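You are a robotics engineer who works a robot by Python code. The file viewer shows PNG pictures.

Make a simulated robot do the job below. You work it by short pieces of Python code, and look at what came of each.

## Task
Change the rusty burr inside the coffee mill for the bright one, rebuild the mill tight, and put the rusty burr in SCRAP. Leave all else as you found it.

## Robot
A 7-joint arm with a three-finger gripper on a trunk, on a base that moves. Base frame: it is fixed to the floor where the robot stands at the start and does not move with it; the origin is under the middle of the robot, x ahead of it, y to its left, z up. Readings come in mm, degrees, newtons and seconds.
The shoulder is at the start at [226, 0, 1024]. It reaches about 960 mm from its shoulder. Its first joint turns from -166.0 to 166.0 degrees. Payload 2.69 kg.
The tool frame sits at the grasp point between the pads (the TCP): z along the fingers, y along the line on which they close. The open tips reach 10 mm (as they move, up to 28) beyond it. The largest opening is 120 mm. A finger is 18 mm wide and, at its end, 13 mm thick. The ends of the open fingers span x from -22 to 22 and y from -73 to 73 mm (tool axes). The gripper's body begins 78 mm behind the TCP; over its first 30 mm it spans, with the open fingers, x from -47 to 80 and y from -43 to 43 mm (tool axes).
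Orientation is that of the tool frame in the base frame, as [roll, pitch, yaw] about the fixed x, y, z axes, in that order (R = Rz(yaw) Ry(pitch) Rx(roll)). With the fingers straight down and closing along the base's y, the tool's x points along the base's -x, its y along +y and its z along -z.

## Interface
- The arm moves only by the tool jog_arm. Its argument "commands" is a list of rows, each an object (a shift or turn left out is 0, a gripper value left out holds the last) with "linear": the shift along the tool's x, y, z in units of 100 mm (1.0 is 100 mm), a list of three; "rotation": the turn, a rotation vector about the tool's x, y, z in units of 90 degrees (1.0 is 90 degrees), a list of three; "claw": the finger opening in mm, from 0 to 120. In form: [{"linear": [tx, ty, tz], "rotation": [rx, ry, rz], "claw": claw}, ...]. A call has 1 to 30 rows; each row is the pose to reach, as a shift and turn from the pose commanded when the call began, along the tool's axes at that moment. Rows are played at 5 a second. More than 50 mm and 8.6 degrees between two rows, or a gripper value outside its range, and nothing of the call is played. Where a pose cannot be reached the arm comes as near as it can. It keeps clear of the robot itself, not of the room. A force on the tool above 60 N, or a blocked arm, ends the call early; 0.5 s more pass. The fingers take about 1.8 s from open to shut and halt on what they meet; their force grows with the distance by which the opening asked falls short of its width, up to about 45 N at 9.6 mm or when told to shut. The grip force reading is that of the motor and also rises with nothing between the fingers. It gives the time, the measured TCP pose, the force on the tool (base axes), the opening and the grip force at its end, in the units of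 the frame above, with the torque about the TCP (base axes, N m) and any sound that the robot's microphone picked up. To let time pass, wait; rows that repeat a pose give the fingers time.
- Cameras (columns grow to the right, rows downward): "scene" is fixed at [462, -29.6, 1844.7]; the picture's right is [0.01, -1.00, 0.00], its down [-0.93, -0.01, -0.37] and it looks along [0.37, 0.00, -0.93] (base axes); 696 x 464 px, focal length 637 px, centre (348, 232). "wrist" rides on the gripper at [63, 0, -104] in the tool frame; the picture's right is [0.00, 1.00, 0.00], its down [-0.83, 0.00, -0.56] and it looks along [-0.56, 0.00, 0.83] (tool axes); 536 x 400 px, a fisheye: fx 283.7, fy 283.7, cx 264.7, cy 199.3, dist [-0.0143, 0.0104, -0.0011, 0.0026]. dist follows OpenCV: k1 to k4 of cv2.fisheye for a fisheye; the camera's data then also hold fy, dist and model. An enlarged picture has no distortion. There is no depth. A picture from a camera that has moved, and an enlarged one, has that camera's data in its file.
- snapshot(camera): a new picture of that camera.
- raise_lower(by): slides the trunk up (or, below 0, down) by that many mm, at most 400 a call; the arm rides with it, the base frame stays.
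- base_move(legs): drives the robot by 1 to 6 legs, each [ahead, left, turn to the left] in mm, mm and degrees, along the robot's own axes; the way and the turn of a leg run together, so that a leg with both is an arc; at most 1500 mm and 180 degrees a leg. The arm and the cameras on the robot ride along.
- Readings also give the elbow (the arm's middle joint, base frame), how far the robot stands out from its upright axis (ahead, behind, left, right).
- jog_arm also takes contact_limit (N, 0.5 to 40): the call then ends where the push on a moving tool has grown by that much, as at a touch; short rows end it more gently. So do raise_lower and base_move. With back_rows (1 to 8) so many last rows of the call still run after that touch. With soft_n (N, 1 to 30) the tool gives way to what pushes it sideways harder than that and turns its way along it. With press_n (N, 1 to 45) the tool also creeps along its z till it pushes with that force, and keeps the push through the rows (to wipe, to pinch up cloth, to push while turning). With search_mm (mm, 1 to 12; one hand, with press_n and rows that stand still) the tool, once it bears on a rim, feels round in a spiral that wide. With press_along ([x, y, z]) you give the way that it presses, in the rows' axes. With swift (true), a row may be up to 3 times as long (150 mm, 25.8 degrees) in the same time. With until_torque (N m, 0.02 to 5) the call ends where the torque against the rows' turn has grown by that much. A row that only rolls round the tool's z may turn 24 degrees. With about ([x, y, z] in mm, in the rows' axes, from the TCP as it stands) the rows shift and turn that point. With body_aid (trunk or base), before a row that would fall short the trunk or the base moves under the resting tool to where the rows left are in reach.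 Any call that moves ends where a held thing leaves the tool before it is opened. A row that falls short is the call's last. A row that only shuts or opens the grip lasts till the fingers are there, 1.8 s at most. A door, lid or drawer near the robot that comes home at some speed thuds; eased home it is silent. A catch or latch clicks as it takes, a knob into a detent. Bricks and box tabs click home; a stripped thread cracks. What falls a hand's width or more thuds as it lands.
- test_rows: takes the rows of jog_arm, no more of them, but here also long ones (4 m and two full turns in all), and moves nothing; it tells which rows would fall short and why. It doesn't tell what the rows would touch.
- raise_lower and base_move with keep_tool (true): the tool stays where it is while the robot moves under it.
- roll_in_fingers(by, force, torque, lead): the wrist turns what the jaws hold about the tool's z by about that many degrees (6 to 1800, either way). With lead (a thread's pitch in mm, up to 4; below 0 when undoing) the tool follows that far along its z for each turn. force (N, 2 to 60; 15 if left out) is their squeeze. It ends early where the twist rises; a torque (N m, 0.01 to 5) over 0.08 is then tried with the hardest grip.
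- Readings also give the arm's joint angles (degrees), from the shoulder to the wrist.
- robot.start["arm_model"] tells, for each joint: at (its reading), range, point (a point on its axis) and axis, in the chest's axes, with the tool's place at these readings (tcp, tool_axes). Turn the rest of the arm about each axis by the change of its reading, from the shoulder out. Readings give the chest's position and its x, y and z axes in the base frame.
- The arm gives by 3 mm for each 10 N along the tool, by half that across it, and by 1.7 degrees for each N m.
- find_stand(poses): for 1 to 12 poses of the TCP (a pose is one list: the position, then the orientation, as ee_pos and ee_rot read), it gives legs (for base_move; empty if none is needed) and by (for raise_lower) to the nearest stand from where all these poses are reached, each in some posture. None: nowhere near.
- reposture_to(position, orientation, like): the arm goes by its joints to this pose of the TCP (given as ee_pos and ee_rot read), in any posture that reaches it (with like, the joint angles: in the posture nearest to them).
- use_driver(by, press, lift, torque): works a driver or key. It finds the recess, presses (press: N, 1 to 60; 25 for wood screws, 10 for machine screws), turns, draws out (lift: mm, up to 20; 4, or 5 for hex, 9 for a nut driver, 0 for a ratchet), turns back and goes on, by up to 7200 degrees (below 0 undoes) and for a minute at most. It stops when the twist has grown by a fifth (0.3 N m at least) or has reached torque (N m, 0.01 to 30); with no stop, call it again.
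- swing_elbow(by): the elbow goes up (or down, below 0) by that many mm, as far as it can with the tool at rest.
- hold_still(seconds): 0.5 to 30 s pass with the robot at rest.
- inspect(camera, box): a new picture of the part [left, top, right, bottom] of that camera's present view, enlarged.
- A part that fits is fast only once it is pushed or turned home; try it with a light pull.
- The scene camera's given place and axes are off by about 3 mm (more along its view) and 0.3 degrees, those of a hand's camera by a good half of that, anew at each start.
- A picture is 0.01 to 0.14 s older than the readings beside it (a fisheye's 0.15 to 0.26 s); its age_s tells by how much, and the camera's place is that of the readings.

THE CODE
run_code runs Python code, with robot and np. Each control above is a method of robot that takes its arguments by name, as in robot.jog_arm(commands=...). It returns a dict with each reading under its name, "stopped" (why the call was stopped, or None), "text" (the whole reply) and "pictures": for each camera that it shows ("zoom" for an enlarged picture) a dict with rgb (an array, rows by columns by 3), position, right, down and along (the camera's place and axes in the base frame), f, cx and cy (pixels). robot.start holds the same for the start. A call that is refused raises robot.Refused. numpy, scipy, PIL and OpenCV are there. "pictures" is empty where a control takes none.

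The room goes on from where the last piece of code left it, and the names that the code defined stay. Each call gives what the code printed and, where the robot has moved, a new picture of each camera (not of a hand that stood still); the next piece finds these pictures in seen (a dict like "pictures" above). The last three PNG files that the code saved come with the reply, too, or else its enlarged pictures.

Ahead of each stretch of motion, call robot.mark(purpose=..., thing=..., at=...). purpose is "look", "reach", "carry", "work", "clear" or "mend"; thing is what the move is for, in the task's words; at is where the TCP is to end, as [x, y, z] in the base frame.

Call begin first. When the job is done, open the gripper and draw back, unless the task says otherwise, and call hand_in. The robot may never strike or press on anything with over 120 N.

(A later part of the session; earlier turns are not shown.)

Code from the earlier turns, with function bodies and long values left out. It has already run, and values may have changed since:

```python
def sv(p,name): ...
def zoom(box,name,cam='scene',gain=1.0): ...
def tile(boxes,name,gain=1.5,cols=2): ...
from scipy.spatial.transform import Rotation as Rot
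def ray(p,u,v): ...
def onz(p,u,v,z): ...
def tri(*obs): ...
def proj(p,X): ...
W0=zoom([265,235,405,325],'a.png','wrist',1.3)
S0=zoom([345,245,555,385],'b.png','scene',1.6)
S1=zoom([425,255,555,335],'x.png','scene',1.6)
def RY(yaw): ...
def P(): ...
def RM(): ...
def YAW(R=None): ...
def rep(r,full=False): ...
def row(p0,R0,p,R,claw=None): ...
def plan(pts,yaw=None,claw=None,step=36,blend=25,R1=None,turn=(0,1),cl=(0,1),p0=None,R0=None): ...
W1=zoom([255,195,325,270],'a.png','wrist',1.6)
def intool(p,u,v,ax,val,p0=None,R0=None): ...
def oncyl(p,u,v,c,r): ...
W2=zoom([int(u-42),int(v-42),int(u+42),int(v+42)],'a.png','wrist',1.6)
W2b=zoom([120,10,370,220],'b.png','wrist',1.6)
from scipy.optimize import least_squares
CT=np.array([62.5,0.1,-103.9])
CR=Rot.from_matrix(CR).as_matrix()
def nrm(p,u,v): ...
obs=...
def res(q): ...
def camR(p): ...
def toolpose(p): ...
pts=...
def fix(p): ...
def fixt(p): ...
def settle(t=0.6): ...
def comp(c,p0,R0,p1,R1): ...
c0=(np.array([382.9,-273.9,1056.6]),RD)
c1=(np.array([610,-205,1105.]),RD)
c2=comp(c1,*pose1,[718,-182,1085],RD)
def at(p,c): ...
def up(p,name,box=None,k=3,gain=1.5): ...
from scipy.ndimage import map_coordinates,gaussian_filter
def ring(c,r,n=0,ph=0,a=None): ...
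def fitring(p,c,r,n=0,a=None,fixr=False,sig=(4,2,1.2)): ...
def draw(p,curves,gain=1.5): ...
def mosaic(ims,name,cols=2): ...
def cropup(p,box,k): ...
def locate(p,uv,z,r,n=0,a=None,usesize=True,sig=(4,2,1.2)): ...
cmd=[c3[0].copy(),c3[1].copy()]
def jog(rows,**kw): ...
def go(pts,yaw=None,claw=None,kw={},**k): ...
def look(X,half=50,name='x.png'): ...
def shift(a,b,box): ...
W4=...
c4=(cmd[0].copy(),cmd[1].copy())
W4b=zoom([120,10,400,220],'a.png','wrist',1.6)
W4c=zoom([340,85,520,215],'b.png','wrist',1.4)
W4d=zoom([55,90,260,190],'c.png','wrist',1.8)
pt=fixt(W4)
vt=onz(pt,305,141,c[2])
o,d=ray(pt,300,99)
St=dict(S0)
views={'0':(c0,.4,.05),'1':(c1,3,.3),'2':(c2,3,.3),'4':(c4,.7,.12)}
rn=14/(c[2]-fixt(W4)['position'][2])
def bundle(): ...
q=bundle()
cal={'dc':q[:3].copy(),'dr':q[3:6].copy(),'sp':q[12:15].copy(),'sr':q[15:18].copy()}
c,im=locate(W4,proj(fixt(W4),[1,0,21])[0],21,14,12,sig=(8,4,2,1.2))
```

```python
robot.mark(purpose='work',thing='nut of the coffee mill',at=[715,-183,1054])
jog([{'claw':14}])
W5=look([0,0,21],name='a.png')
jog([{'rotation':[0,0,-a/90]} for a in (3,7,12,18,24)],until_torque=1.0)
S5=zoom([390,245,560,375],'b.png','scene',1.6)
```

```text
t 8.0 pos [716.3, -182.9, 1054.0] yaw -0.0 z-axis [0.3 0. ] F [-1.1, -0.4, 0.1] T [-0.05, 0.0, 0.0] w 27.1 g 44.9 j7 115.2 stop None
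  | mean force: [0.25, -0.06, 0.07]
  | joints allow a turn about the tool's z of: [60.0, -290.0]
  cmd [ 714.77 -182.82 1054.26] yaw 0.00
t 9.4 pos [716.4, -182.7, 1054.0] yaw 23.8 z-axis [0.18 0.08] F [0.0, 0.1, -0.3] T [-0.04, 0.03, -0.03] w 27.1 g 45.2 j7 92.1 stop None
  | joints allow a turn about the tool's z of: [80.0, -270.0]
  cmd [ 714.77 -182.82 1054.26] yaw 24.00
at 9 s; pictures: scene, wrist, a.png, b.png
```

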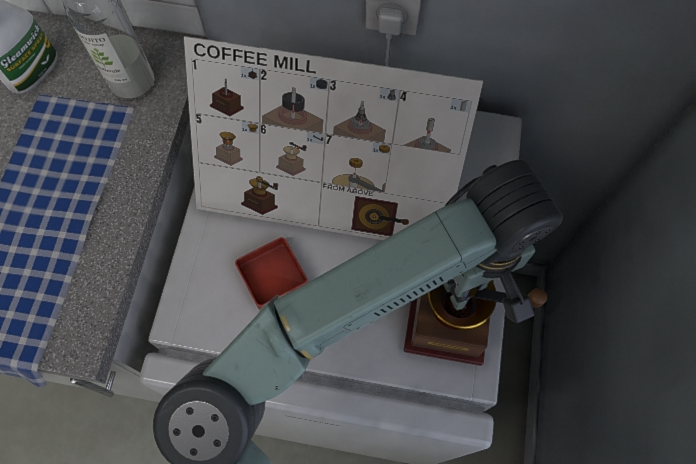

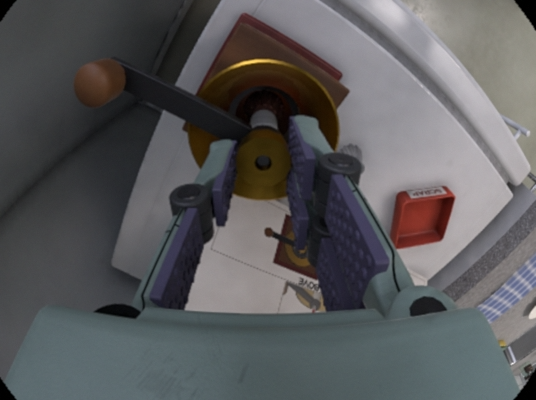

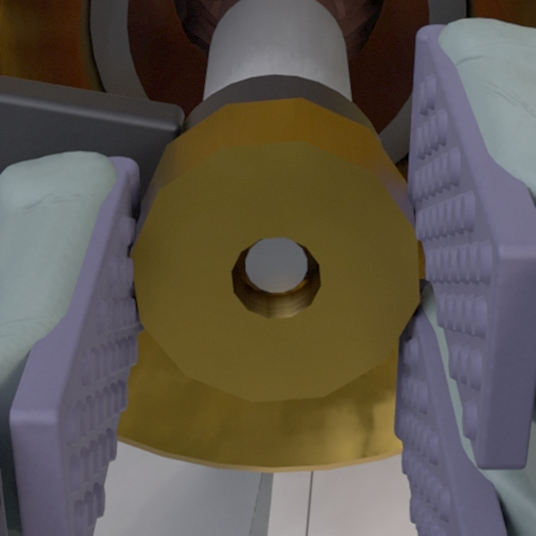

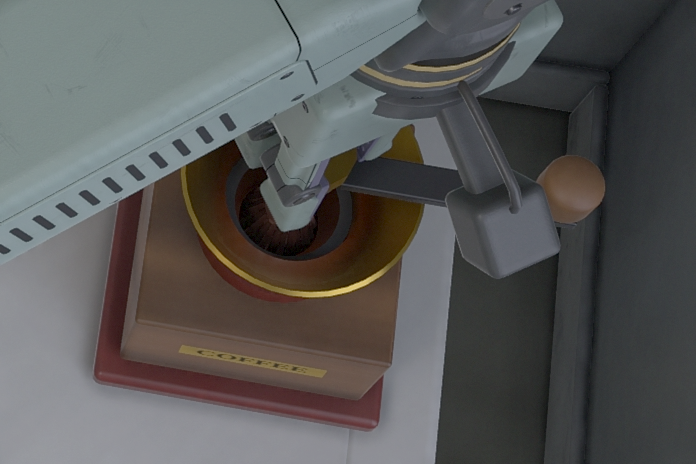

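```python
W6=look([0,0,21]);c,im=locate(W6,proj(fixt(W6),[0.5,0,20])[0],20,14,12,a=np.r_[-70:70:2,110:250:2])
r=rep(robot.roll_in_fingers(by=-720,force=15,lead=-1.25),full=True)
W7=look([0,0,21]);c,im2=locate(W7,proj(fixt(W7),[0.5,0,20])[0],20,14,12,a=np.r_[-70:70:2,110:250:2],sig=(8,4,2,1.2));mosaic([im,im2],'a.png')
```

```text
in tool [ 0.44  0.25 20.  ] r 14.02 -> by size [ 0.54  0.25 19.82] phase 9.6
time: 33.9
ee_pos: [715.3, -182.5, 1058.1]
ee_rot: [179.9, 0.4, 24.1]
wrist_force: [-0.3, 0.3, 0.5]
mean force: [-0.77, -0.1, -0.81]
ft_torque: [-0.01, 0.0, 0.0]
width: 40.5
grip_force: 0.0
joint angles: [-26.5, 117.2, 78.8, 82.6, 63.2, 103.1, -86.3]
elbow: [527.2, 112.7, 1194.1]
trunk travel left (down, up): [-601.0, 12.0]
robot x, y, heading: [4.7, 7.8, -0.2]
stands out: [799.0, 306.0, 306.0, 306.0]
chest position: [126.1, 0.0, 1023.9]
chest axes: [[1.0, 0.0, 0.0], [0.0, 1.0, 0.0], [0.0, 0.0, 1.0]]
fingers rolled: -720.0
strokes: 5
  in tool [ 1.33  0.18 20.  ] r 13.88 -> by size [ 0.81  0.18 21.07] phase 9.5
at 34 s; pictures: scene, wrist, x.png, a.png
```

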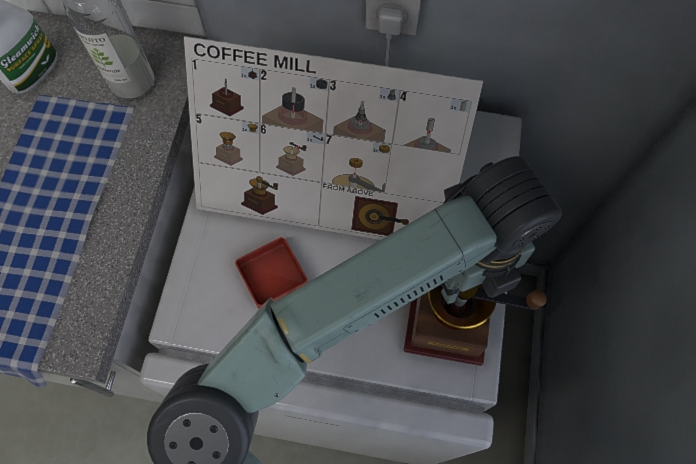

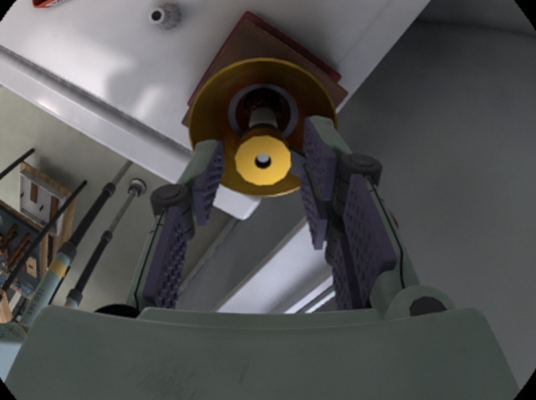

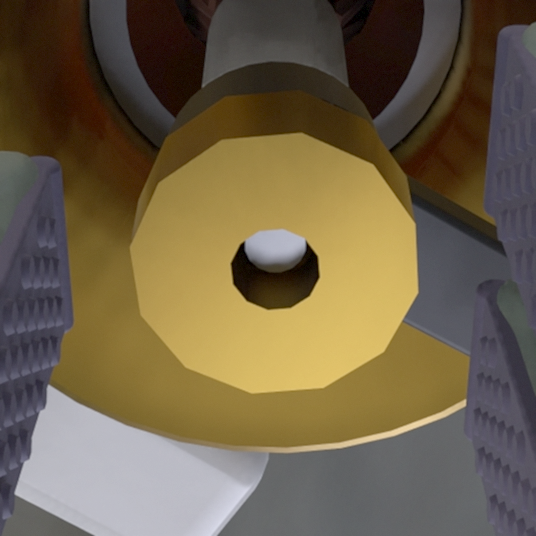

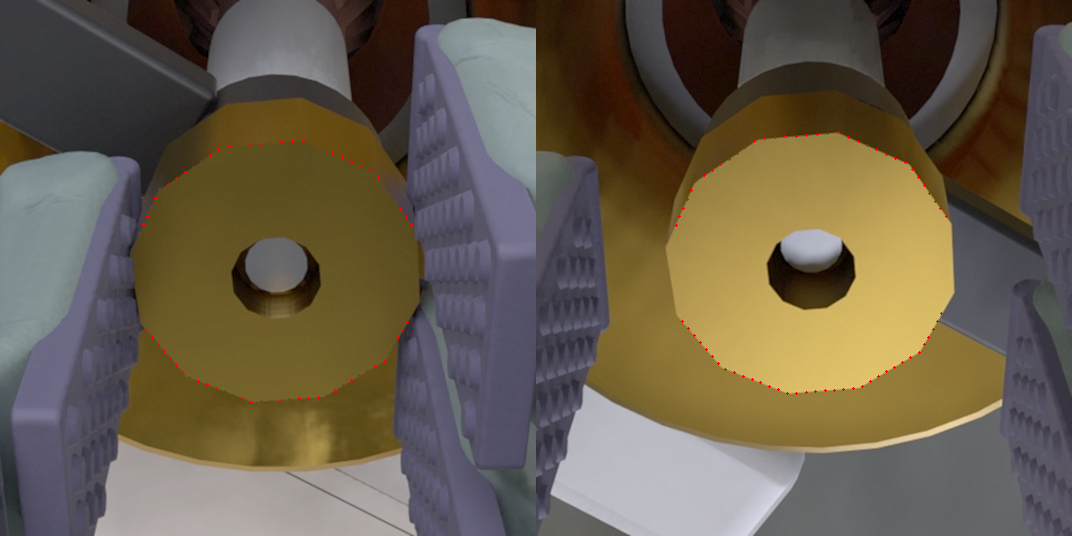

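```python
cal['dc']+=np.array([-0.67,-0.2,0])
W7b=zoom([175,40,355,215],'x.png','wrist',1.5)
pa=fixt(W4b);ca,ra,_=fitring(pa,[0,0,56],45,a=np.r_[-75:75:2,140:220:2],sig=(6,3,1.2));print(ca,ra)
pb=fixt(W7b);cb,rb,_=fitring(pb,[0,0,60],45,a=np.r_[-75:75:2,140:220:2],sig=(6,3,1.2));print(cb,rb)
for p_,c_,r_ in((pa,ca,ra),(pb,cb,rb)):
    o=p_['position'];k=o[0]/(o[0]-c_[0]);print('on axis z',o[2]+k*(c_[2]-o[2]),'r',r_*k,'by r=45',o+(c_-o)*45/r_)
mosaic([draw(pa,[ring(ca,ra)]),draw(pb,[ring(cb,rb)])],'a.png')
for p_,v in((W6,292),(W7,272)):
    o,d=ray(fixt(p_),276,v);print('shaft top',o+d*(-3.1-o[0])/d[0])
for p_,v in((W6,75),(W7,62)):
    o,d=ray(fixt(p_),276,v);print('hub bottom',o+d*(12-o[0])/d[0])
```

```text
[-0.63 -0.25 56.  ] 45.777623256026786
[-0.38 -0.2  60.  ] 46.004606732006785
on axis z 54.37861039139227 r 45.31714208573437 by r=45 [ 0.44 -0.24 53.26]
on axis z 58.98912610709624 r 45.723077387693316 by r=45 [ 0.98 -0.19 56.39]
shaft top [-3.1   0.08 22.76]
shaft top [-3.1   0.07 27.16]
hub bottom [12.   -0.01 42.19]
hub bottom [12.   -0.02 46.3 ]
at 34 s; pictures: x.png, a.png
```

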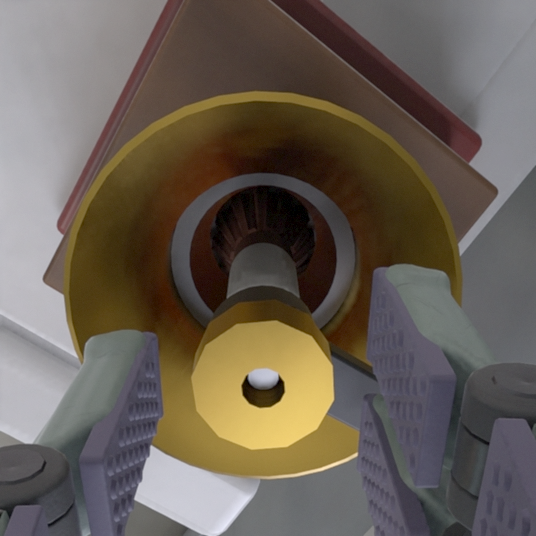

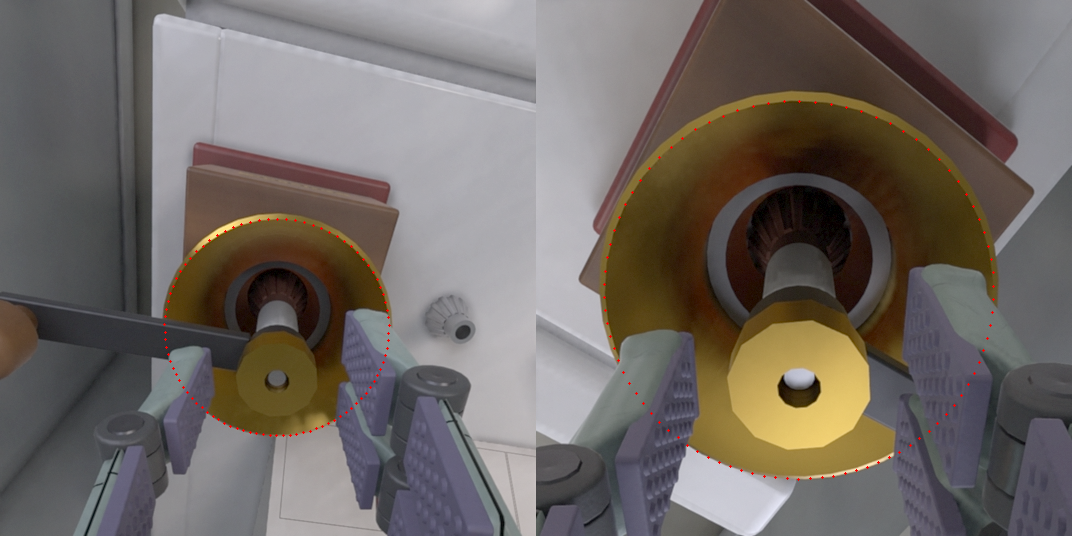

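```python
r=rep(robot.roll_in_fingers(by=-1800,force=15,lead=-1.3),full=True)
W8=look([0,0,21]);c,im2=locate(W8,proj(fixt(W8),[0,0,20])[0],20,14,12,a=np.r_[-70:70:2,110:250:2],sig=(8,4,2,1.2));mosaic([im2],'a.png')
```

```text
time: 64.8
ee_pos: [714.8, -183.7, 1065.2]
ee_rot: [179.6, 0.2, 94.6]
wrist_force: [0.3, -0.1, 0.5]
ft_torque: [-0.01, -0.02, 0.01]
width: 27.2
grip_force: 45.1
joint angles: [-26.8, 119.9, 80.6, 82.4, 61.3, 101.6, -155.7]
elbow: [517.8, 107.9, 1210.0]
trunk travel left (down, up): [-602.0, 12.0]
robot x, y, heading: [4.7, 7.8, -0.2]
stands out: [762.0, 306.0, 306.0, 306.0]
chest position: [126.2, -0.4, 1024.9]
chest axes: [[1.0, 0.0, 0.0], [0.0, 1.0, 0.0], [0.0, 0.0, 1.0]]
fingers rolled: -790.0
strokes: 5
stopped: it has come off its thread and is still held
  in tool [-0.11  0.2  20.  ] r 13.85 -> by size [-0.8   0.2  21.39] phase 8.3
at 65 s; pictures: scene, wrist, x.png, a.png
```

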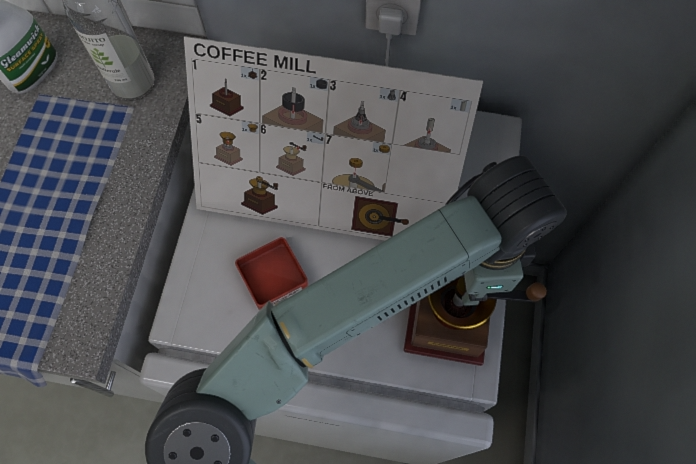

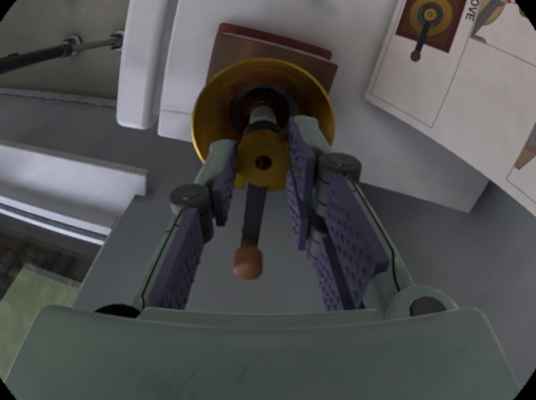

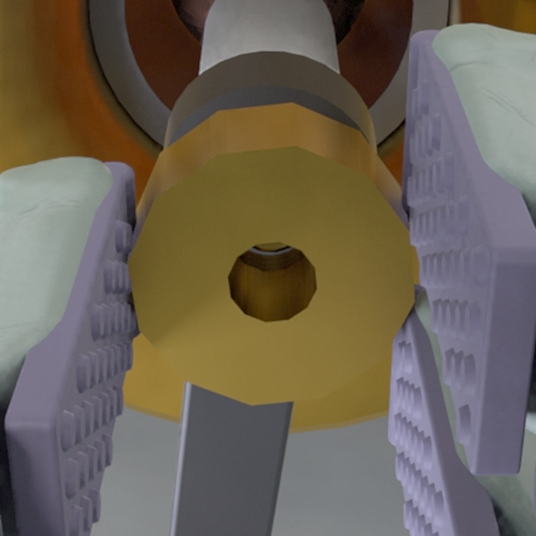

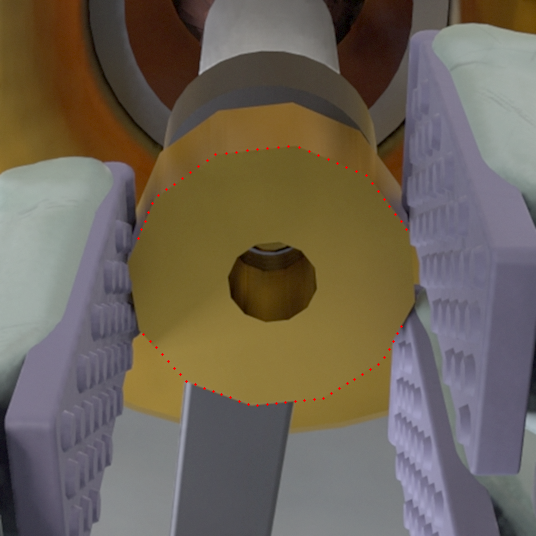

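```python
print(toolpose(W8)[0],YAW(toolpose(W8)[1]))
MILL=np.array([714.8,-182.8]);EA=np.array([0.985,-0.172]);EB=np.array([0.172,0.985])
def ab(a,b,z): return np.r_[MILL+a*EA+b*EB,z]
def resync(z_only=True):
    p=robot.snapshot(camera='wrist')['pictures']['wrist'];m=(toolpose(p)[0]+P())/2
    if z_only: cmd[0][2]=m[2]
    else: cmd[0]=m
    print('  resync',m,'->',cmd[0])
cmd[1]=c4[1]@Rot.from_euler('z',-274.3,degrees=True).as_matrix();resync()
NUT=ab(-65,120,880.5)
rows=plan([np.r_[MILL,1092],ab(-65,120,1075),ab(-65,120,888)],260,None,blend=45,step=45,turn=(0.1,0.8),p0=cmd[0],R0=cmd[1])
print(len(rows),robot.test_rows(commands=rows)['text'])
robot.mark(purpose='carry',thing='nut of the coffee mill',at=NUT.tolist())
jog(rows)
def down(d,lim=3,n=None):
    n=n or int(np.ceil(d/2.0))
    return jog([{'linear':[0,0,d*(i+1)/n/100]} for i in range(n)],contact_limit=lim)
down(14)
W9=look([0,0,21],70,'a.png')
```

```text
[ 713.15 -183.26 1063.53] -85.49598308569828
  resync [ 713.97 -183.48 1064.36] -> [ 714.77 -182.82 1064.36]
10 every row is in reach
t 66.1 pos [682.0, -88.3, 1079.6] yaw -90.9 z-axis [ 0.3 -0.2] F [0.4, -0.1, 0.3] T [0.05, -0.04, 0.01] w 0.1 g 28.6 j7 -147.4 stop stopped in row 5: the held thing left the tool; the commanded pose is now the measured one
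  | joints allow a turn about the tool's z of: [320.0, -20.0]
  | stopped in row 5: the held thing left the tool; the commanded pose is now the measured one
  (cmd not updated)
t 67.8 pos [681.5, -87.4, 1066.7] yaw -90.8 z-axis [ 0.3 -0.1] F [0.1, 1.0, 0.4] T [-0.04, 0.02, 0.0] w 0.1 g 27.9 j7 -148.0 stop None
  | joints allow a turn about the tool's z of: [320.0, -20.0]
  cmd [ 714.77 -182.82 1050.36] yaw -85.70
at 68 s; pictures: scene, wrist, a.png
```

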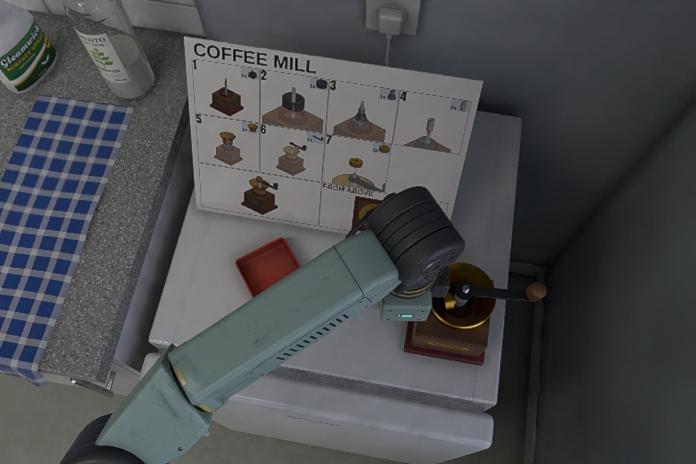

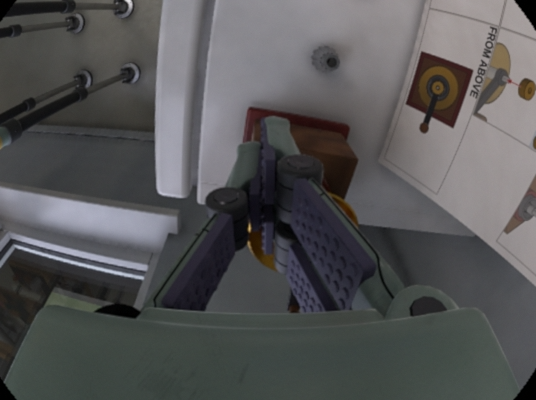

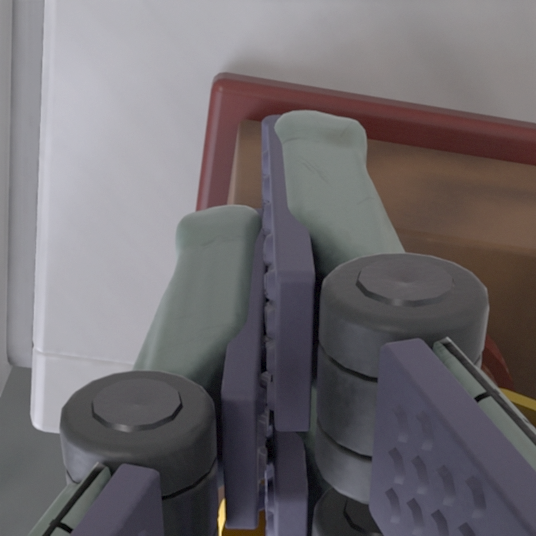

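```python
S6=zoom([420,255,510,335],'a.png','scene',2.0)
S6b=zoom([390,245,560,375],'b.png','scene',1.6)
W10=zoom([225,170,375,320],'c.png','wrist',1.8)
print(shift(S5,S6b,(90,330,400,440)))
```

```text
(array([0.04, 0.  ]), 0.9988434910774231)
at 68 s; pictures: a.png, b.png, c.png
```

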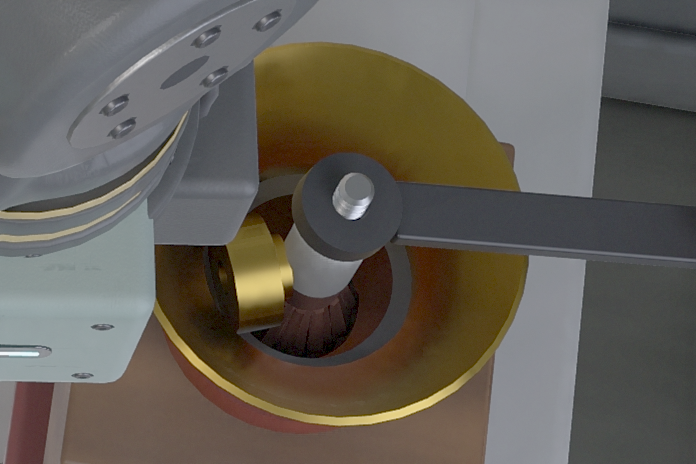

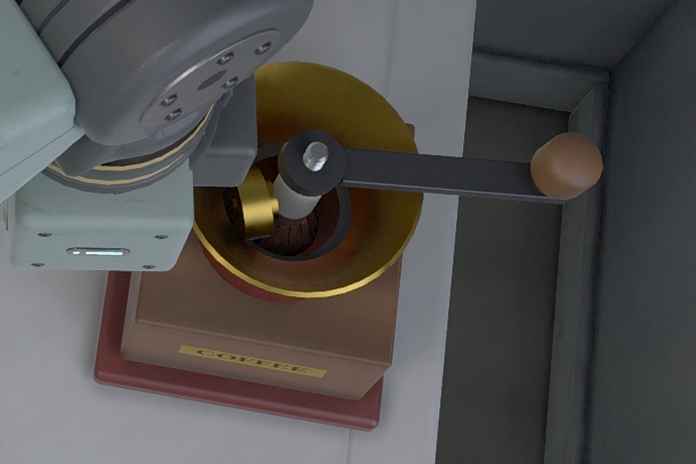

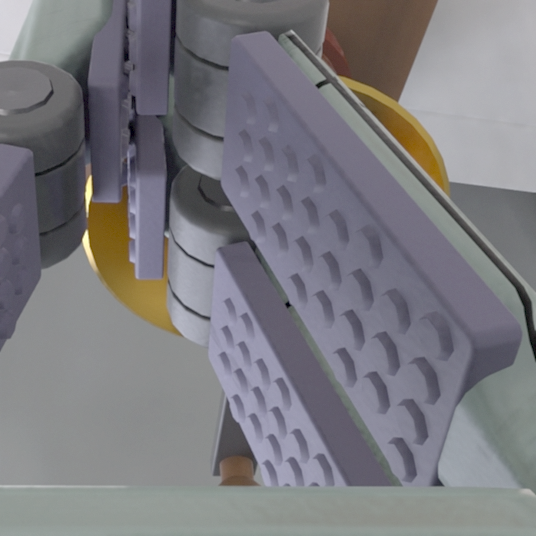

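```python
resync(False);cmd[1]=c4[1]@Rot.from_euler('z',90.85,degrees=True).as_matrix()
class Stop(Exception): pass
def jog(rows,ok=False,**kw):
    r=rep(robot.jog_arm(commands=rows,**kw));l=rows[-1]
    if r['stopped'] is None and not any(k in kw for k in('press_n','soft_n')):
        cmd[0]=cmd[0]+cmd[1]@np.array(l.get('linear',[0,0,0]))*100;cmd[1]=cmd[1]@Rot.from_rotvec(np.array(l.get('rotation',[0,0,0]))*90,degrees=True).as_matrix()
        print('  cmd',cmd[0],'yaw %.2f'%YAW(cmd[1]))
    else:
        print('  (cmd not updated)')
        if r['stopped'] and not ok: raise Stop(r['stopped'])
    return r
def down(d,lim=3,n=None):
    n=n or int(np.ceil(d/2.0))
    r=jog([{'linear':[0,0,d*(i+1)/n/100]} for i in range(n)],ok=True,contact_limit=lim)
    if r['stopped']: resync()
    return r
def rest(t=0.5): return rep(robot.hold_still(seconds=t))
def C(): return (cmd[0].copy(),cmd[1].copy())
robot.mark(purpose='mend',thing='nut of the coffee mill',at=[715,-165,1080])
go([[700,-120,1080],[715,-165,1080]],270,70)
rest();c11=C()
W11=look(c11[1].T@(np.array([715,-172,990])-c11[0]),48,'a.png')
W11b=look(c11[1].T@(np.array([715,-195,1005])-c11[0]),105,'b.png')
```

```text
resync [ 681.64  -87.88 1066.32] -> [ 681.64  -87.88 1066.32]
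t 69.0 pos [715.2, -166.2, 1079.2] yaw -90.3 z-axis [ 0.3 -0. ] F [-0.2, -0.5, -0.1] T [-0.04, 0.0, 0.02] w 69.8 g 0.1 j7 -149.1 stop None
  | joints allow a turn about the tool's z of: [320.0, -20.0]
  cmd [ 715. -165. 1080.] yaw -90.00
t 69.5 pos [715.1, -166.0, 1079.2] yaw -90.3 z-axis [ 0.4 -0. ] F [-0.3, 0.0, 0.0] T [-0.01, 0.01, 0.03] w 69.8 g 0.0 j7 -149.1 stop None
  | mean force: [0.24, 0.04, -0.15]
at 69 s; pictures: scene, wrist, a.png, b.png
```

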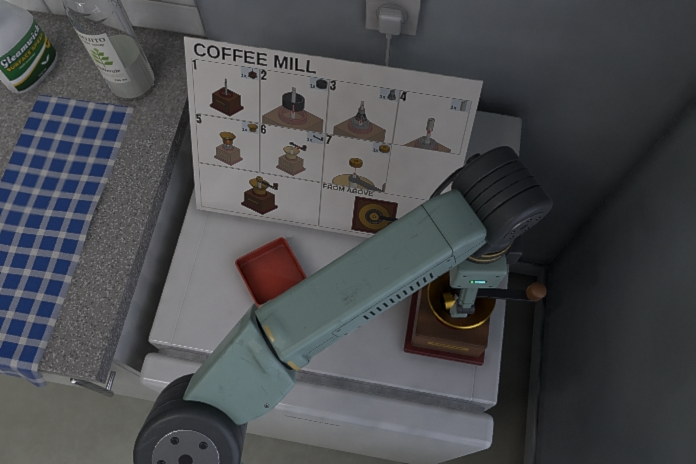

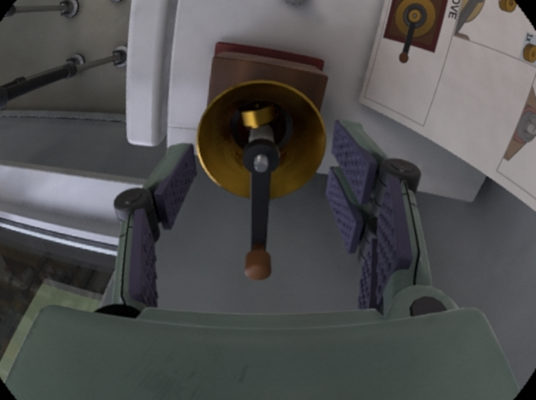

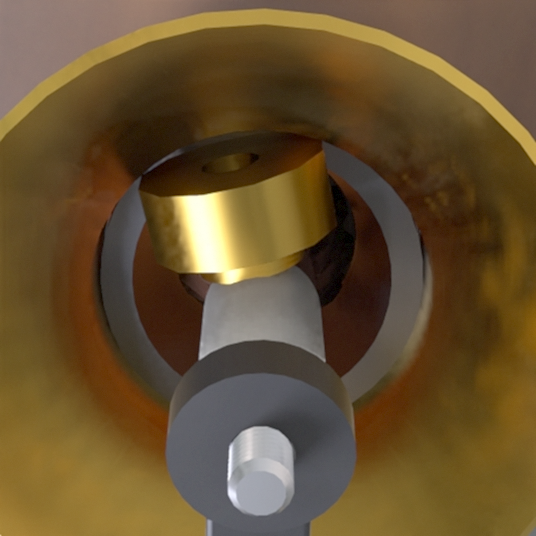

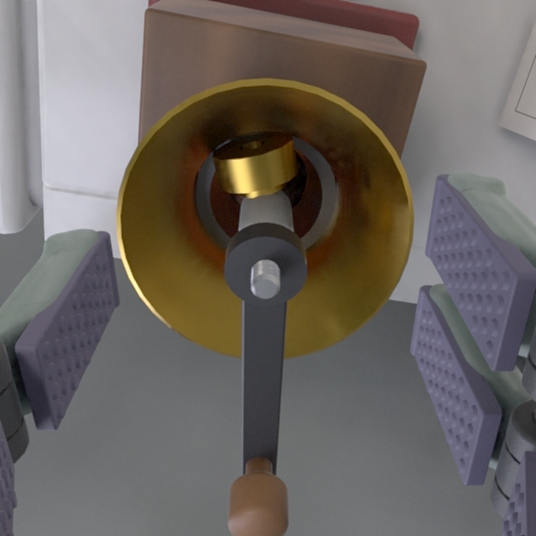

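```python
A11=at(W11,c11);A11b=at(W11b,c11);A4=at(W4b,c4);FS6=fix(S6)
print('shaft top',tri((A11,261,493),(FS6,357,188)))
ims=[]
def show(p,L):
    cs=[]
    for nm,z,r_,a in L:
        c_,rr,_=fitring(p,np.r_[MILL,z],r_,a=a,sig=(3,2,1.2));o=p['position'];e=c_[:2]-o[:2];k=(MILL-o[:2])@e/(e@e)
        print(nm,c_,'r %.2f'%rr,'| on axis',o+k*(c_-o),'r %.2f'%(rr*k));cs.append(ring(c_,rr,a=a))
    ims.append(draw(p,cs,1.9))
show(A11,[('shaft',1031.5,3,None),('hub',1020.5,12,None),('ring out',957,27,np.r_[-50:40:2,140:230:2]),('ring in',957,22,np.r_[-50:40:2,140:230:2])])
show(A11b,[('rim',1000,47,np.r_[-180:180:2])])
show(FS6,[('shaft',1031.5,3,None),('hub',1020.5,12,np.r_[-60:90:2]),('ring out',957,27,np.r_[150:280:2]),('ring in',957,22,np.r_[150:280:2]),('rim',1000,47,np.r_[-240:30:2])])
show(at(W4,c4),[('ring out',957,27,np.r_[40:80:2,280:320:2]),('ring in',957,22,np.r_[50:80:2,280:310:2])])
mosaic(ims,'a.png')
```

```text
shaft top (array([ 714. , -182.1, 1032.3]), [0.2, 0.2])
shaft [ 713.27 -182.15 1031.5 ] r 3.35 | on axis [ 713.26 -182.76 1030.31] r 3.38
hub [ 713.7  -183.28 1020.5 ] r 11.73 | on axis [ 713.71 -182.78 1021.52] r 11.66
ring out [ 713.65 -185.    957.  ] r 27.16 | on axis [ 713.69 -182.78  963.15] r 26.43
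ring in [ 714.72 -182.69  957.  ] r 22.26 | on axis [ 714.72 -182.8   956.68] r 22.29
rim [ 713.69 -181.46 1000.  ] r 45.32 | on axis [ 713.67 -182.78  996.9 ] r 46.08
shaft [ 714.09 -182.1  1031.5 ] r 4.06 | on axis [ 714.92 -182.61 1028.82] r 4.08
hub [ 715.35 -182.66 1020.5 ] r 11.22 | on axis [ 715.01 -182.46 1021.6 ] r 11.21
ring out [ 713.79 -187.03  957.  ] r 21.47 | on axis [ 712.6  -186.28  961.21] r 21.36
ring in [ 714.95 -182.72  957.  ] r 21.06 | on axis [ 714.88 -182.68  957.27] r 21.05
rim [ 714.87 -181.53 1000.  ] r 46.01 | on axis [ 715.38 -181.84  998.27] r 46.10
ring out [ 715.   -182.41  957.  ] r 26.57 | on axis [ 714.8  -182.41  957.64] r 26.48
ring in [ 714.86 -182.81  957.  ] r 21.11 | on axis [ 714.8  -182.81  957.2 ] r 21.09
at 69 s; pictures: a.png
```

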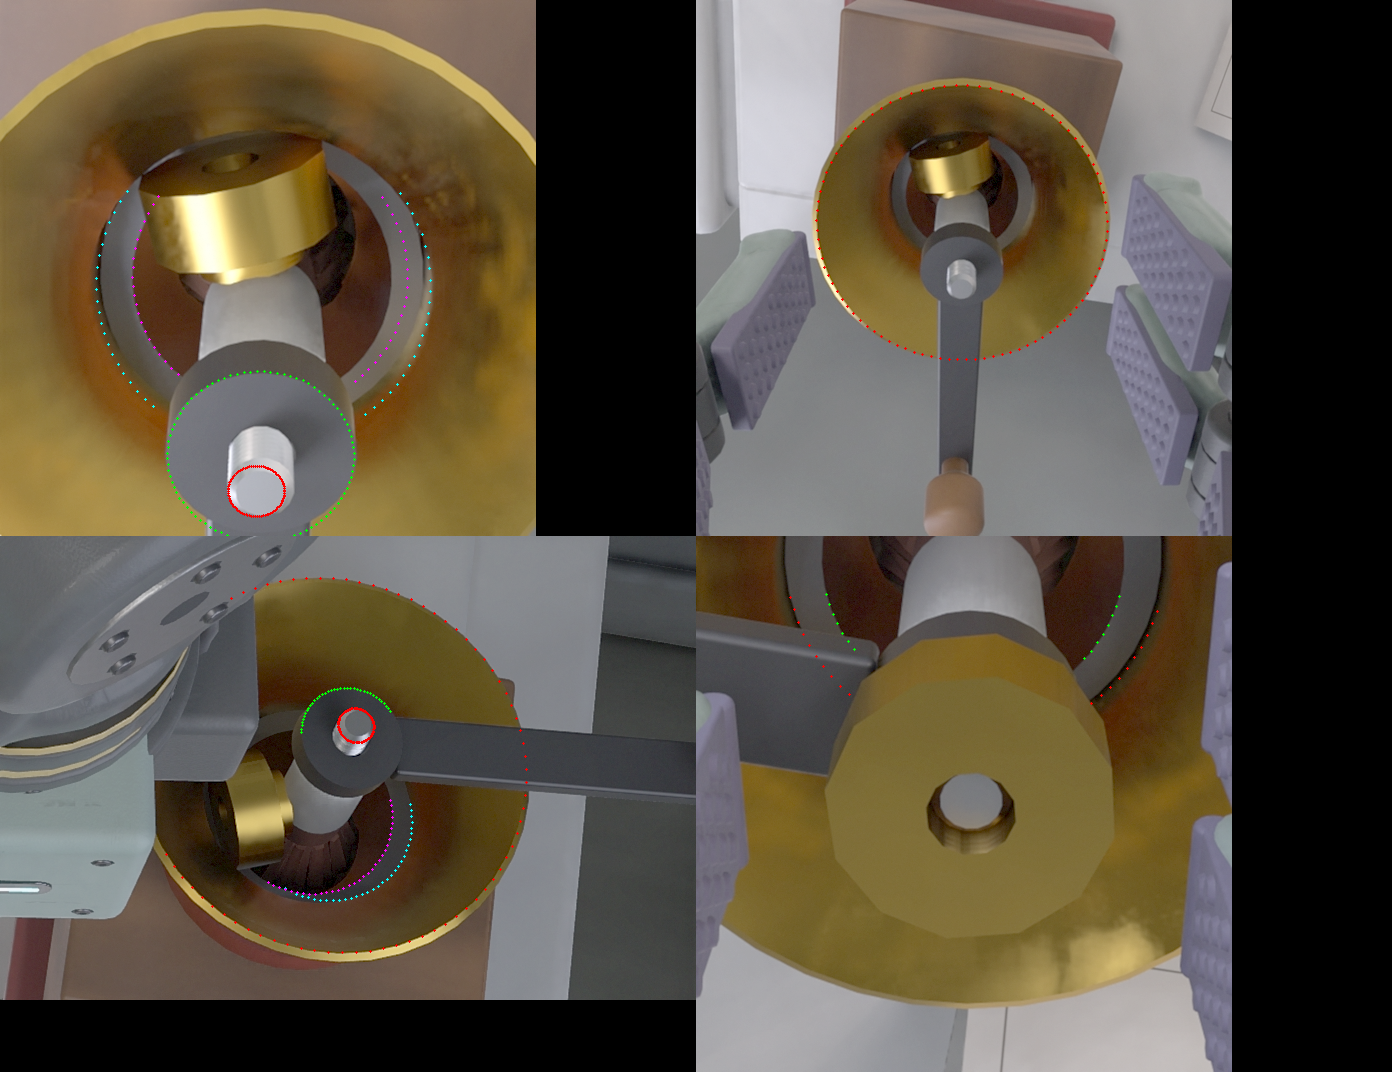

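```python
cmd[0]+=np.array([1.0,-0.5,0]);c11=C();A11=at(W11,c11);A11b=at(W11b,c11)
def circ3(c,n,r,a=None):
    n=np.array(n,float);n/=np.linalg.norm(n);e1=np.cross(n,[0,0,1.]) if abs(n[2])<.9 else np.cross(n,[0,1.,0]);e1/=np.linalg.norm(e1);e2=np.cross(n,e1)
    a=np.radians(np.arange(0,360,1.)) if a is None else np.radians(a)
    return np.array(c)+r*(np.outer(np.cos(a),e1)+np.outer(np.sin(a),e2))
def nax(az,el): az,el=np.radians([az,el]);return np.array([np.cos(az)*np.cos(el),np.sin(az)*np.cos(el),np.sin(el)])
def dcurve(p,Cv,uvs):
    U=proj(p,Cv);o=[]
    for uv in uvs:
        i=np.argmin(np.linalg.norm(U-uv,axis=1));t=U[(i+1)%len(U)]-U[i-1];t/=np.linalg.norm(t)+1e-9;e=np.array(uv)-U[i];o.append(t[0]*e[1]-t[1]*e[0])
    return o
def resn(x):
    c=x[:3];n=nax(*x[3:]);T=circ3(c+5.5*n,n,13.8);B=circ3(c-5.5*n,n,13.8)
    return np.r_[dcurve(A11,T,[(139,190),(160,195),(205,194),(255,183),(298,167),(324,150),(190,150)]),proj(A11,c+5.5*n)[0]-(230,163),
      dcurve(A11,B,[(160,265),(185,273),(230,272),(275,260),(315,243),(335,228)]),
      dcurve(FS6,T,[(226,250),(232,275),(237,300),(239,330)]),dcurve(FS6,B,[(262,217),(272,238),(280,268),(284,295),(285,320)])]
f=least_squares(resn,[712,-165,972,100,0],diff_step=1e-5);xn=f.x;print(xn,f.fun.round(1))
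n=nax(*xn[3:]);print('rel',xn[:2]-MILL,np.linalg.norm(xn[:2]-MILL))
cs=[circ3(xn[:3]+5.5*n,n,13.8)[::3],circ3(xn[:3]-5.5*n,n,13.8)[::3],circ3(xn[:3]-8.5*n,n,7.5)[::4]]
W11c=zoom([225,85,295,150],'x.png','wrist',2.2)
S7=zoom([425,275,485,325],'b.png','scene',2.4)
mosaic([draw(A11,cs+[ring(np.r_[MILL,975],26.5)],2),draw(FS6,cs+[ring(np.r_[MILL,975],26.5)],2)],'a.png')
```

```text
[ 711.04 -165.15  974.11  101.45   -0.98] [ 0.5  0.   1.3  0.8  0.3  1.3  0.7 -0.3 -0.1 -1.3  0.5  2.   0.2 -0.6 -0.1 -2.7 -3.  -2.   1.1 -1.7 -0.5 -0.1 -0.1  2. ]
rel [-3.76 17.65] 18.049483364398306
at 69 s; pictures: x.png, b.png, a.png
```

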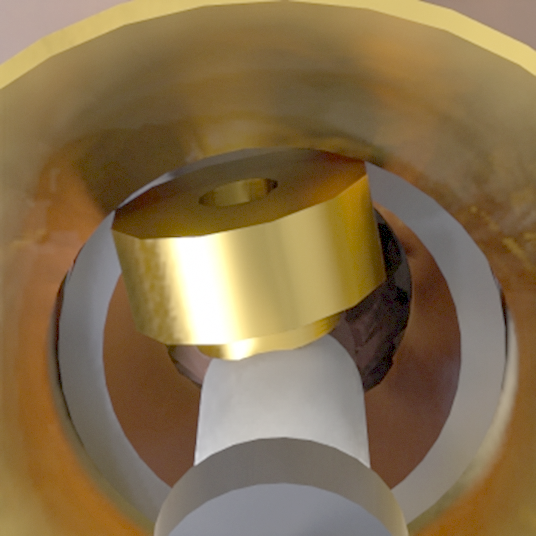

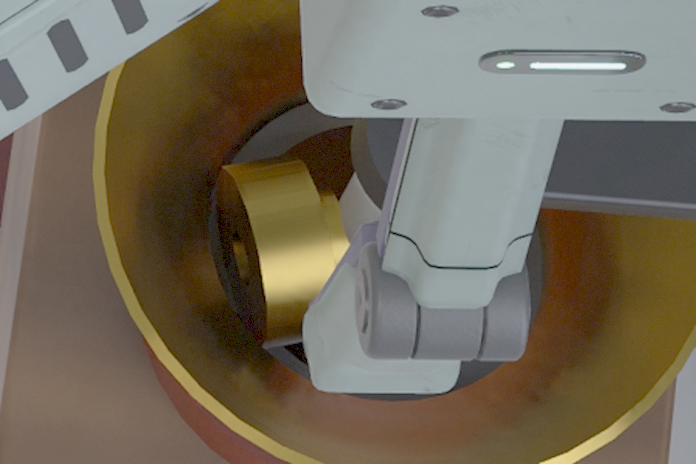

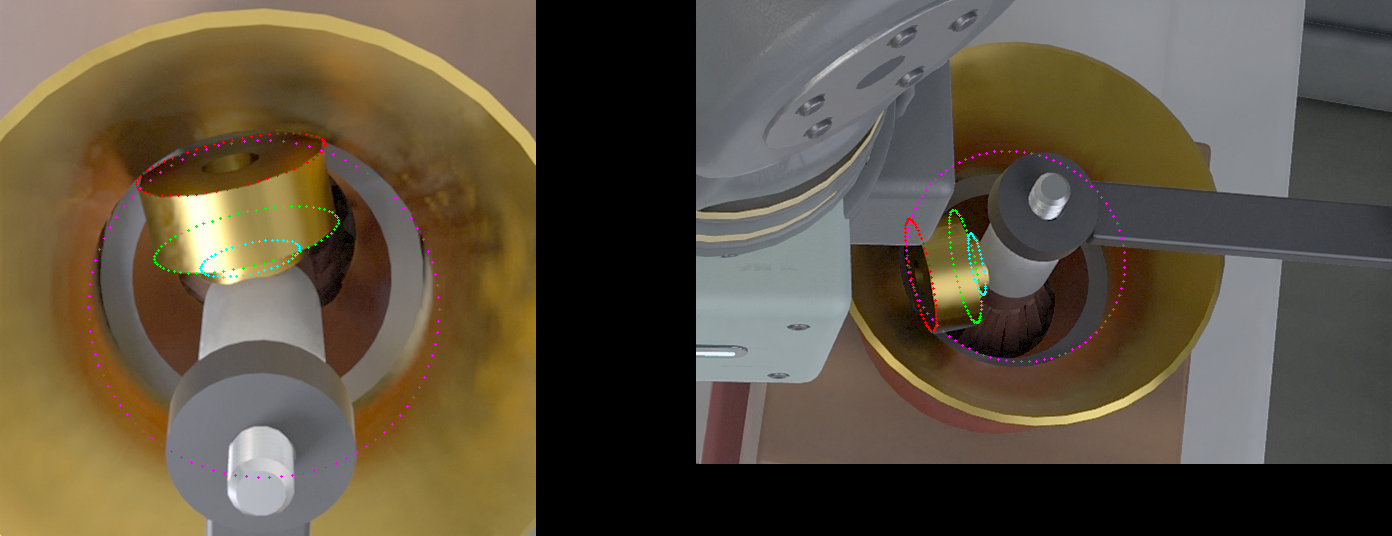

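```python
W12=zoom([225,135,295,205],'x.png','wrist',2.0);W12b=zoom([210,190,310,290],'y.png','wrist',2.0)
S8=zoom([480,268,555,318],'z.png','scene',2.2)
def crank(h,az,z=1019.5,w=7,L=100,drop=0):
    d=np.array([np.cos(np.radians(az)),np.sin(np.radians(az)),-drop]);s=np.array([-d[1],d[0],0]);t=np.arange(10,L+.1,1.)[:,None]
    return [np.r_[h[:2],z]+t*d+k*w*s for k in(-1,1)]
for uv in [(207,530),(311,530)]: print(onz(A11,*uv,1019))
for uv in [(245,455),(278,455),(259,466)]: print(onz(A11b,*uv,1019))
for uv in [(402,183),(690,205),(402,238),(690,260)]: print(onz(FS6,*uv,1019))
A4z=at(W4,c4)
for uv in [(175,107),(175,121),(5,77),(5,92),(5,220),(128,239)]: print(uv,onz(A4z,*uv,1019))
cs=crank(MILL,-92)
mosaic([draw(at(W12,c11),cs+[ring(np.r_[MILL,1021],11.5),ring(np.r_[MILL,1012],11.5),ring(np.r_[MILL,1032],3)],2),draw(at(W12b,c11),cs,2),draw(fix(S8),cs,2)],'a.png')
```

```text
[ 707.69 -194.82 1019.  ]
[ 721.3  -194.76 1019.  ]
[ 707.42 -255.34 1019.  ]
[ 719.11 -255.29 1019.  ]
[ 712.34 -260.61 1019.  ]
[ 719.53 -195.26 1019.  ]
[ 714.8  -261.64 1019.  ]
[ 706.27 -194.4  1019.  ]
[ 701.61 -260.39 1019.  ]
(175, 107) [ 703.71 -192.88 1019.  ]
(175, 121) [ 705.16 -192.94 1019.  ]
(5, 77) [ 700.74 -209.53 1019.  ]
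(5, 92) [ 702.26 -209.68 1019.  ]
(5, 220) [ 716.   -211.06 1019.  ]
(128, 239) [ 718.1  -198.34 1019.  ]
at 69 s; pictures: y.png, z.png, a.png
```

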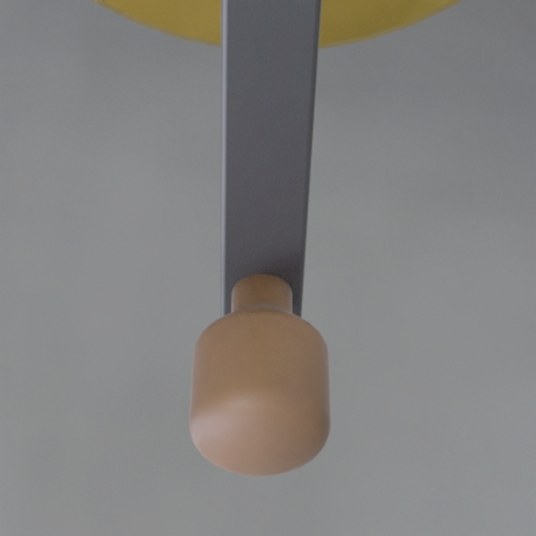

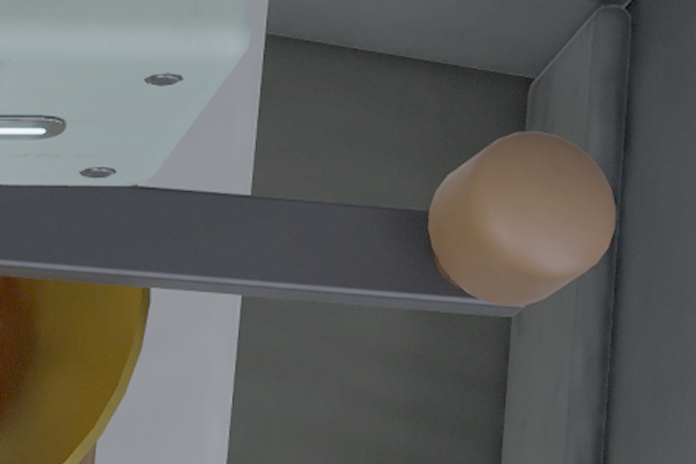

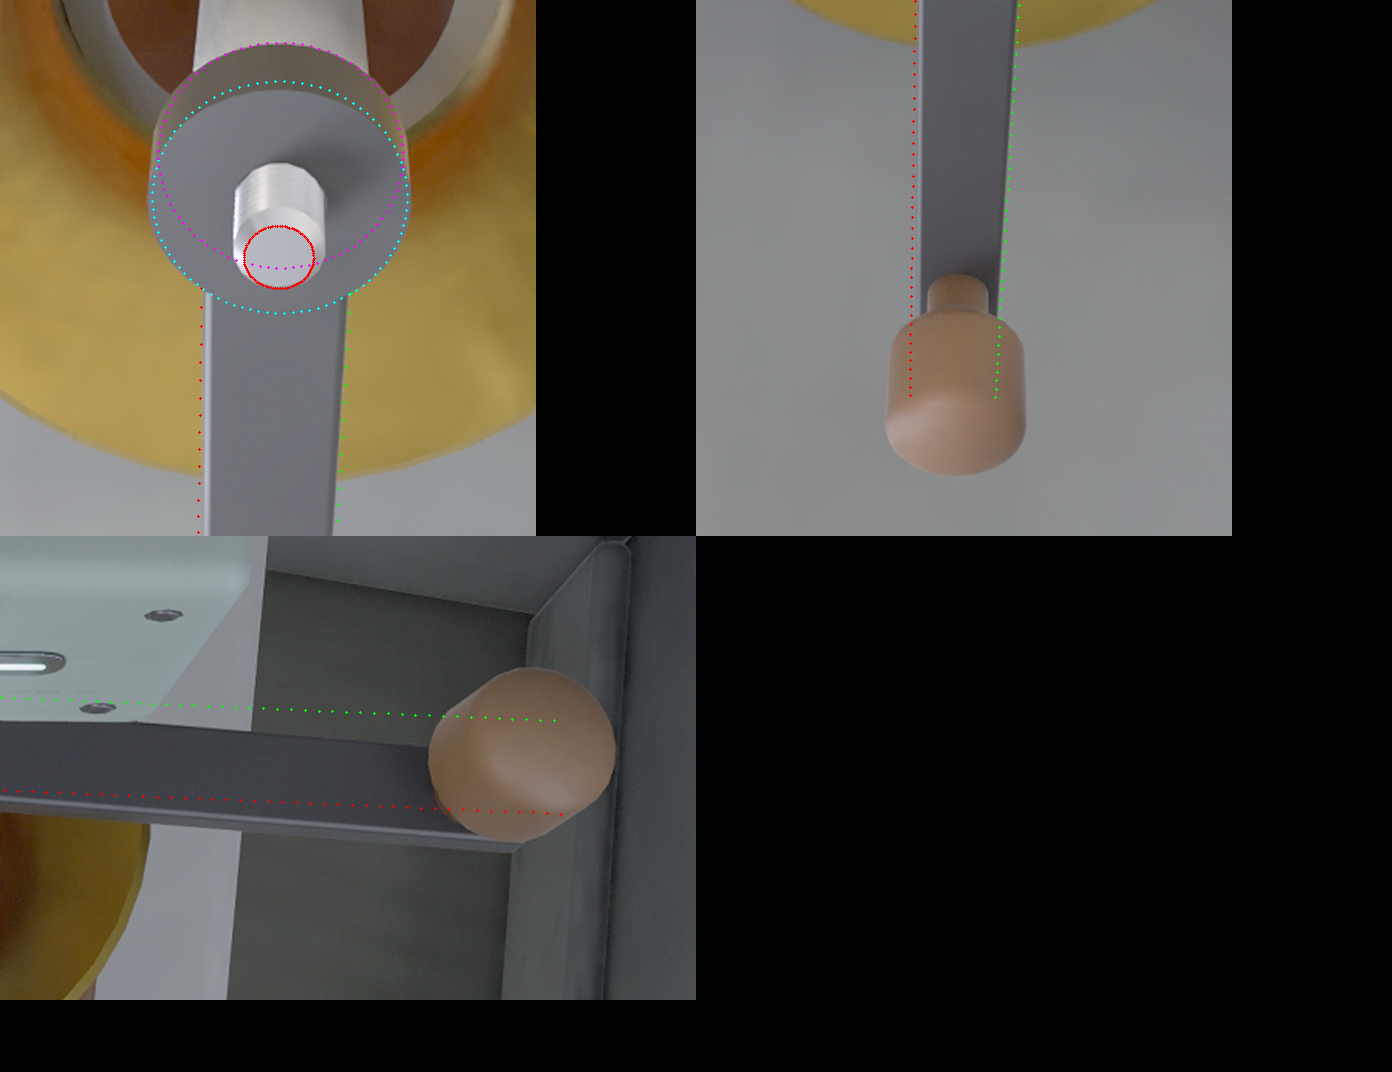

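```python
def plane(obs):
    o=ray(*obs[0])[0];D=np.array([ray(*x)[1] for x in obs]);n=np.linalg.svd(D)[2][-1];return n,n@o
def line(p1,p2,ys):
    return np.array([np.linalg.solve([p1[0],p2[0],[0,1,0]],[p1[1],p2[1],y]) for y in ys])
def edgept(p,u,v,ax,w=6):
    g=gaussian_filter((p['rgb'].astype(float)/255)**.5,(1,1,0));t=np.arange(-w,w+1)
    s=g[v-3:v+4,u-w-1:u+w+2].mean(0) if ax==0 else g[v-w-1:v+w+2,u-3:u+4].mean(1)
    d=np.linalg.norm(s[2:]-s[:-2],axis=1)**3;o=(d*t).sum()/d.sum()
    return (p,u+o,v) if ax==0 else (p,u,v+o)
a12,a12b,s8=at(W12,c11),at(W12b,c11),fix(S8)
R_=[edgept(a12,346,315,0),edgept(a12,333,525,0),edgept(a12b,321,10,0),edgept(a12b,303,290,0,4)]
L_=[edgept(a12,206,315,0),edgept(a12,206,525,0),edgept(a12b,222,10,0),edgept(a12b,224,290,0,4)]
F_=[edgept(FS6,420,184,1),edgept(FS6,560,195,1),edgept(s8,200,190,1),edgept(s8,410,209,1)]
print([np.round(x[1:],1) for x in R_+L_+F_])
ys=[-195,-220,-245,-275]
far=line(plane(R_),plane(F_),ys);print(far)
pl=plane(L_);print('near x',[(pl[1]-pl[0][1]*y-pl[0][2]*z)/pl[0][0] for x,y,z in far])
print(line(pl,plane([(s8,5,269),(s8,500,308)]),ys));print(line(pl,plane([(s8,5,278),(s8,500,316)]),ys))
print('knob top now',tri((a12b,260,433),(s8,538,207)))
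print('knob before',tri((at(W4d,c4),133,301),(fix(S1),606,243)))
print('arm before',line(plane([(A4z,5,220),(A4z,128,239),(at(W4d,c4),220,292)]),plane([(fix(S1),285,195),(fix(S1),545,239)]),ys))
print('arm before',line(plane([(A4z,5,77),(A4z,165,104),(at(W4d,c4),172,227)]),plane([(fix(S1),255,247),(fix(S1),600,304)]),ys))
```

```text
[array([346., 315.]), array([332.7, 525. ]), array([320.,  10.]), array([302.1, 290. ]), array([207.4, 315. ]), array([208.4, 525. ]), array([224.5,  10. ]), array([224.2, 290. ]), array([420. , 182.3]), array([560. , 194.6]), array([200. , 190.7]), array([410. , 208.8])]
[[ 721.28 -195.   1015.37]
 [ 720.52 -220.   1011.4 ]
 [ 719.76 -245.   1007.43]
 [ 718.85 -275.   1002.66]]
near x [np.float64(707.8441891135354), np.float64(707.1444221423033), np.float64(706.4446551710713), np.float64(705.6049348055928)]
[[ 707.72 -195.   1012.07]
 [ 707.03 -220.   1008.37]
 [ 706.34 -245.   1004.67]
 [ 705.51 -275.   1000.23]]
[[ 707.57 -195.   1008.04]
 [ 706.89 -220.   1004.48]
 [ 706.2  -245.   1000.91]
 [ 705.38 -275.    996.64]]
knob top now (array([ 711.6, -276.8, 1032.1]), [0.6, 0.6])
knob before (array([ 698.3, -271.8, 1045. ]), [0.3, 0.3])
arm before [[ 717.53 -195.   1021.32]
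 [ 713.08 -220.   1021.93]
 [ 708.63 -245.   1022.54]
 [ 703.29 -275.   1023.27]]
arm before [[ 703.91 -195.   1017.13]
 [ 700.56 -220.   1014.81]
 [ 697.2  -245.   1012.49]
 [ 693.18 -275.   1009.71]]
at 69 s; pictures: none, as the robot has not moved
```

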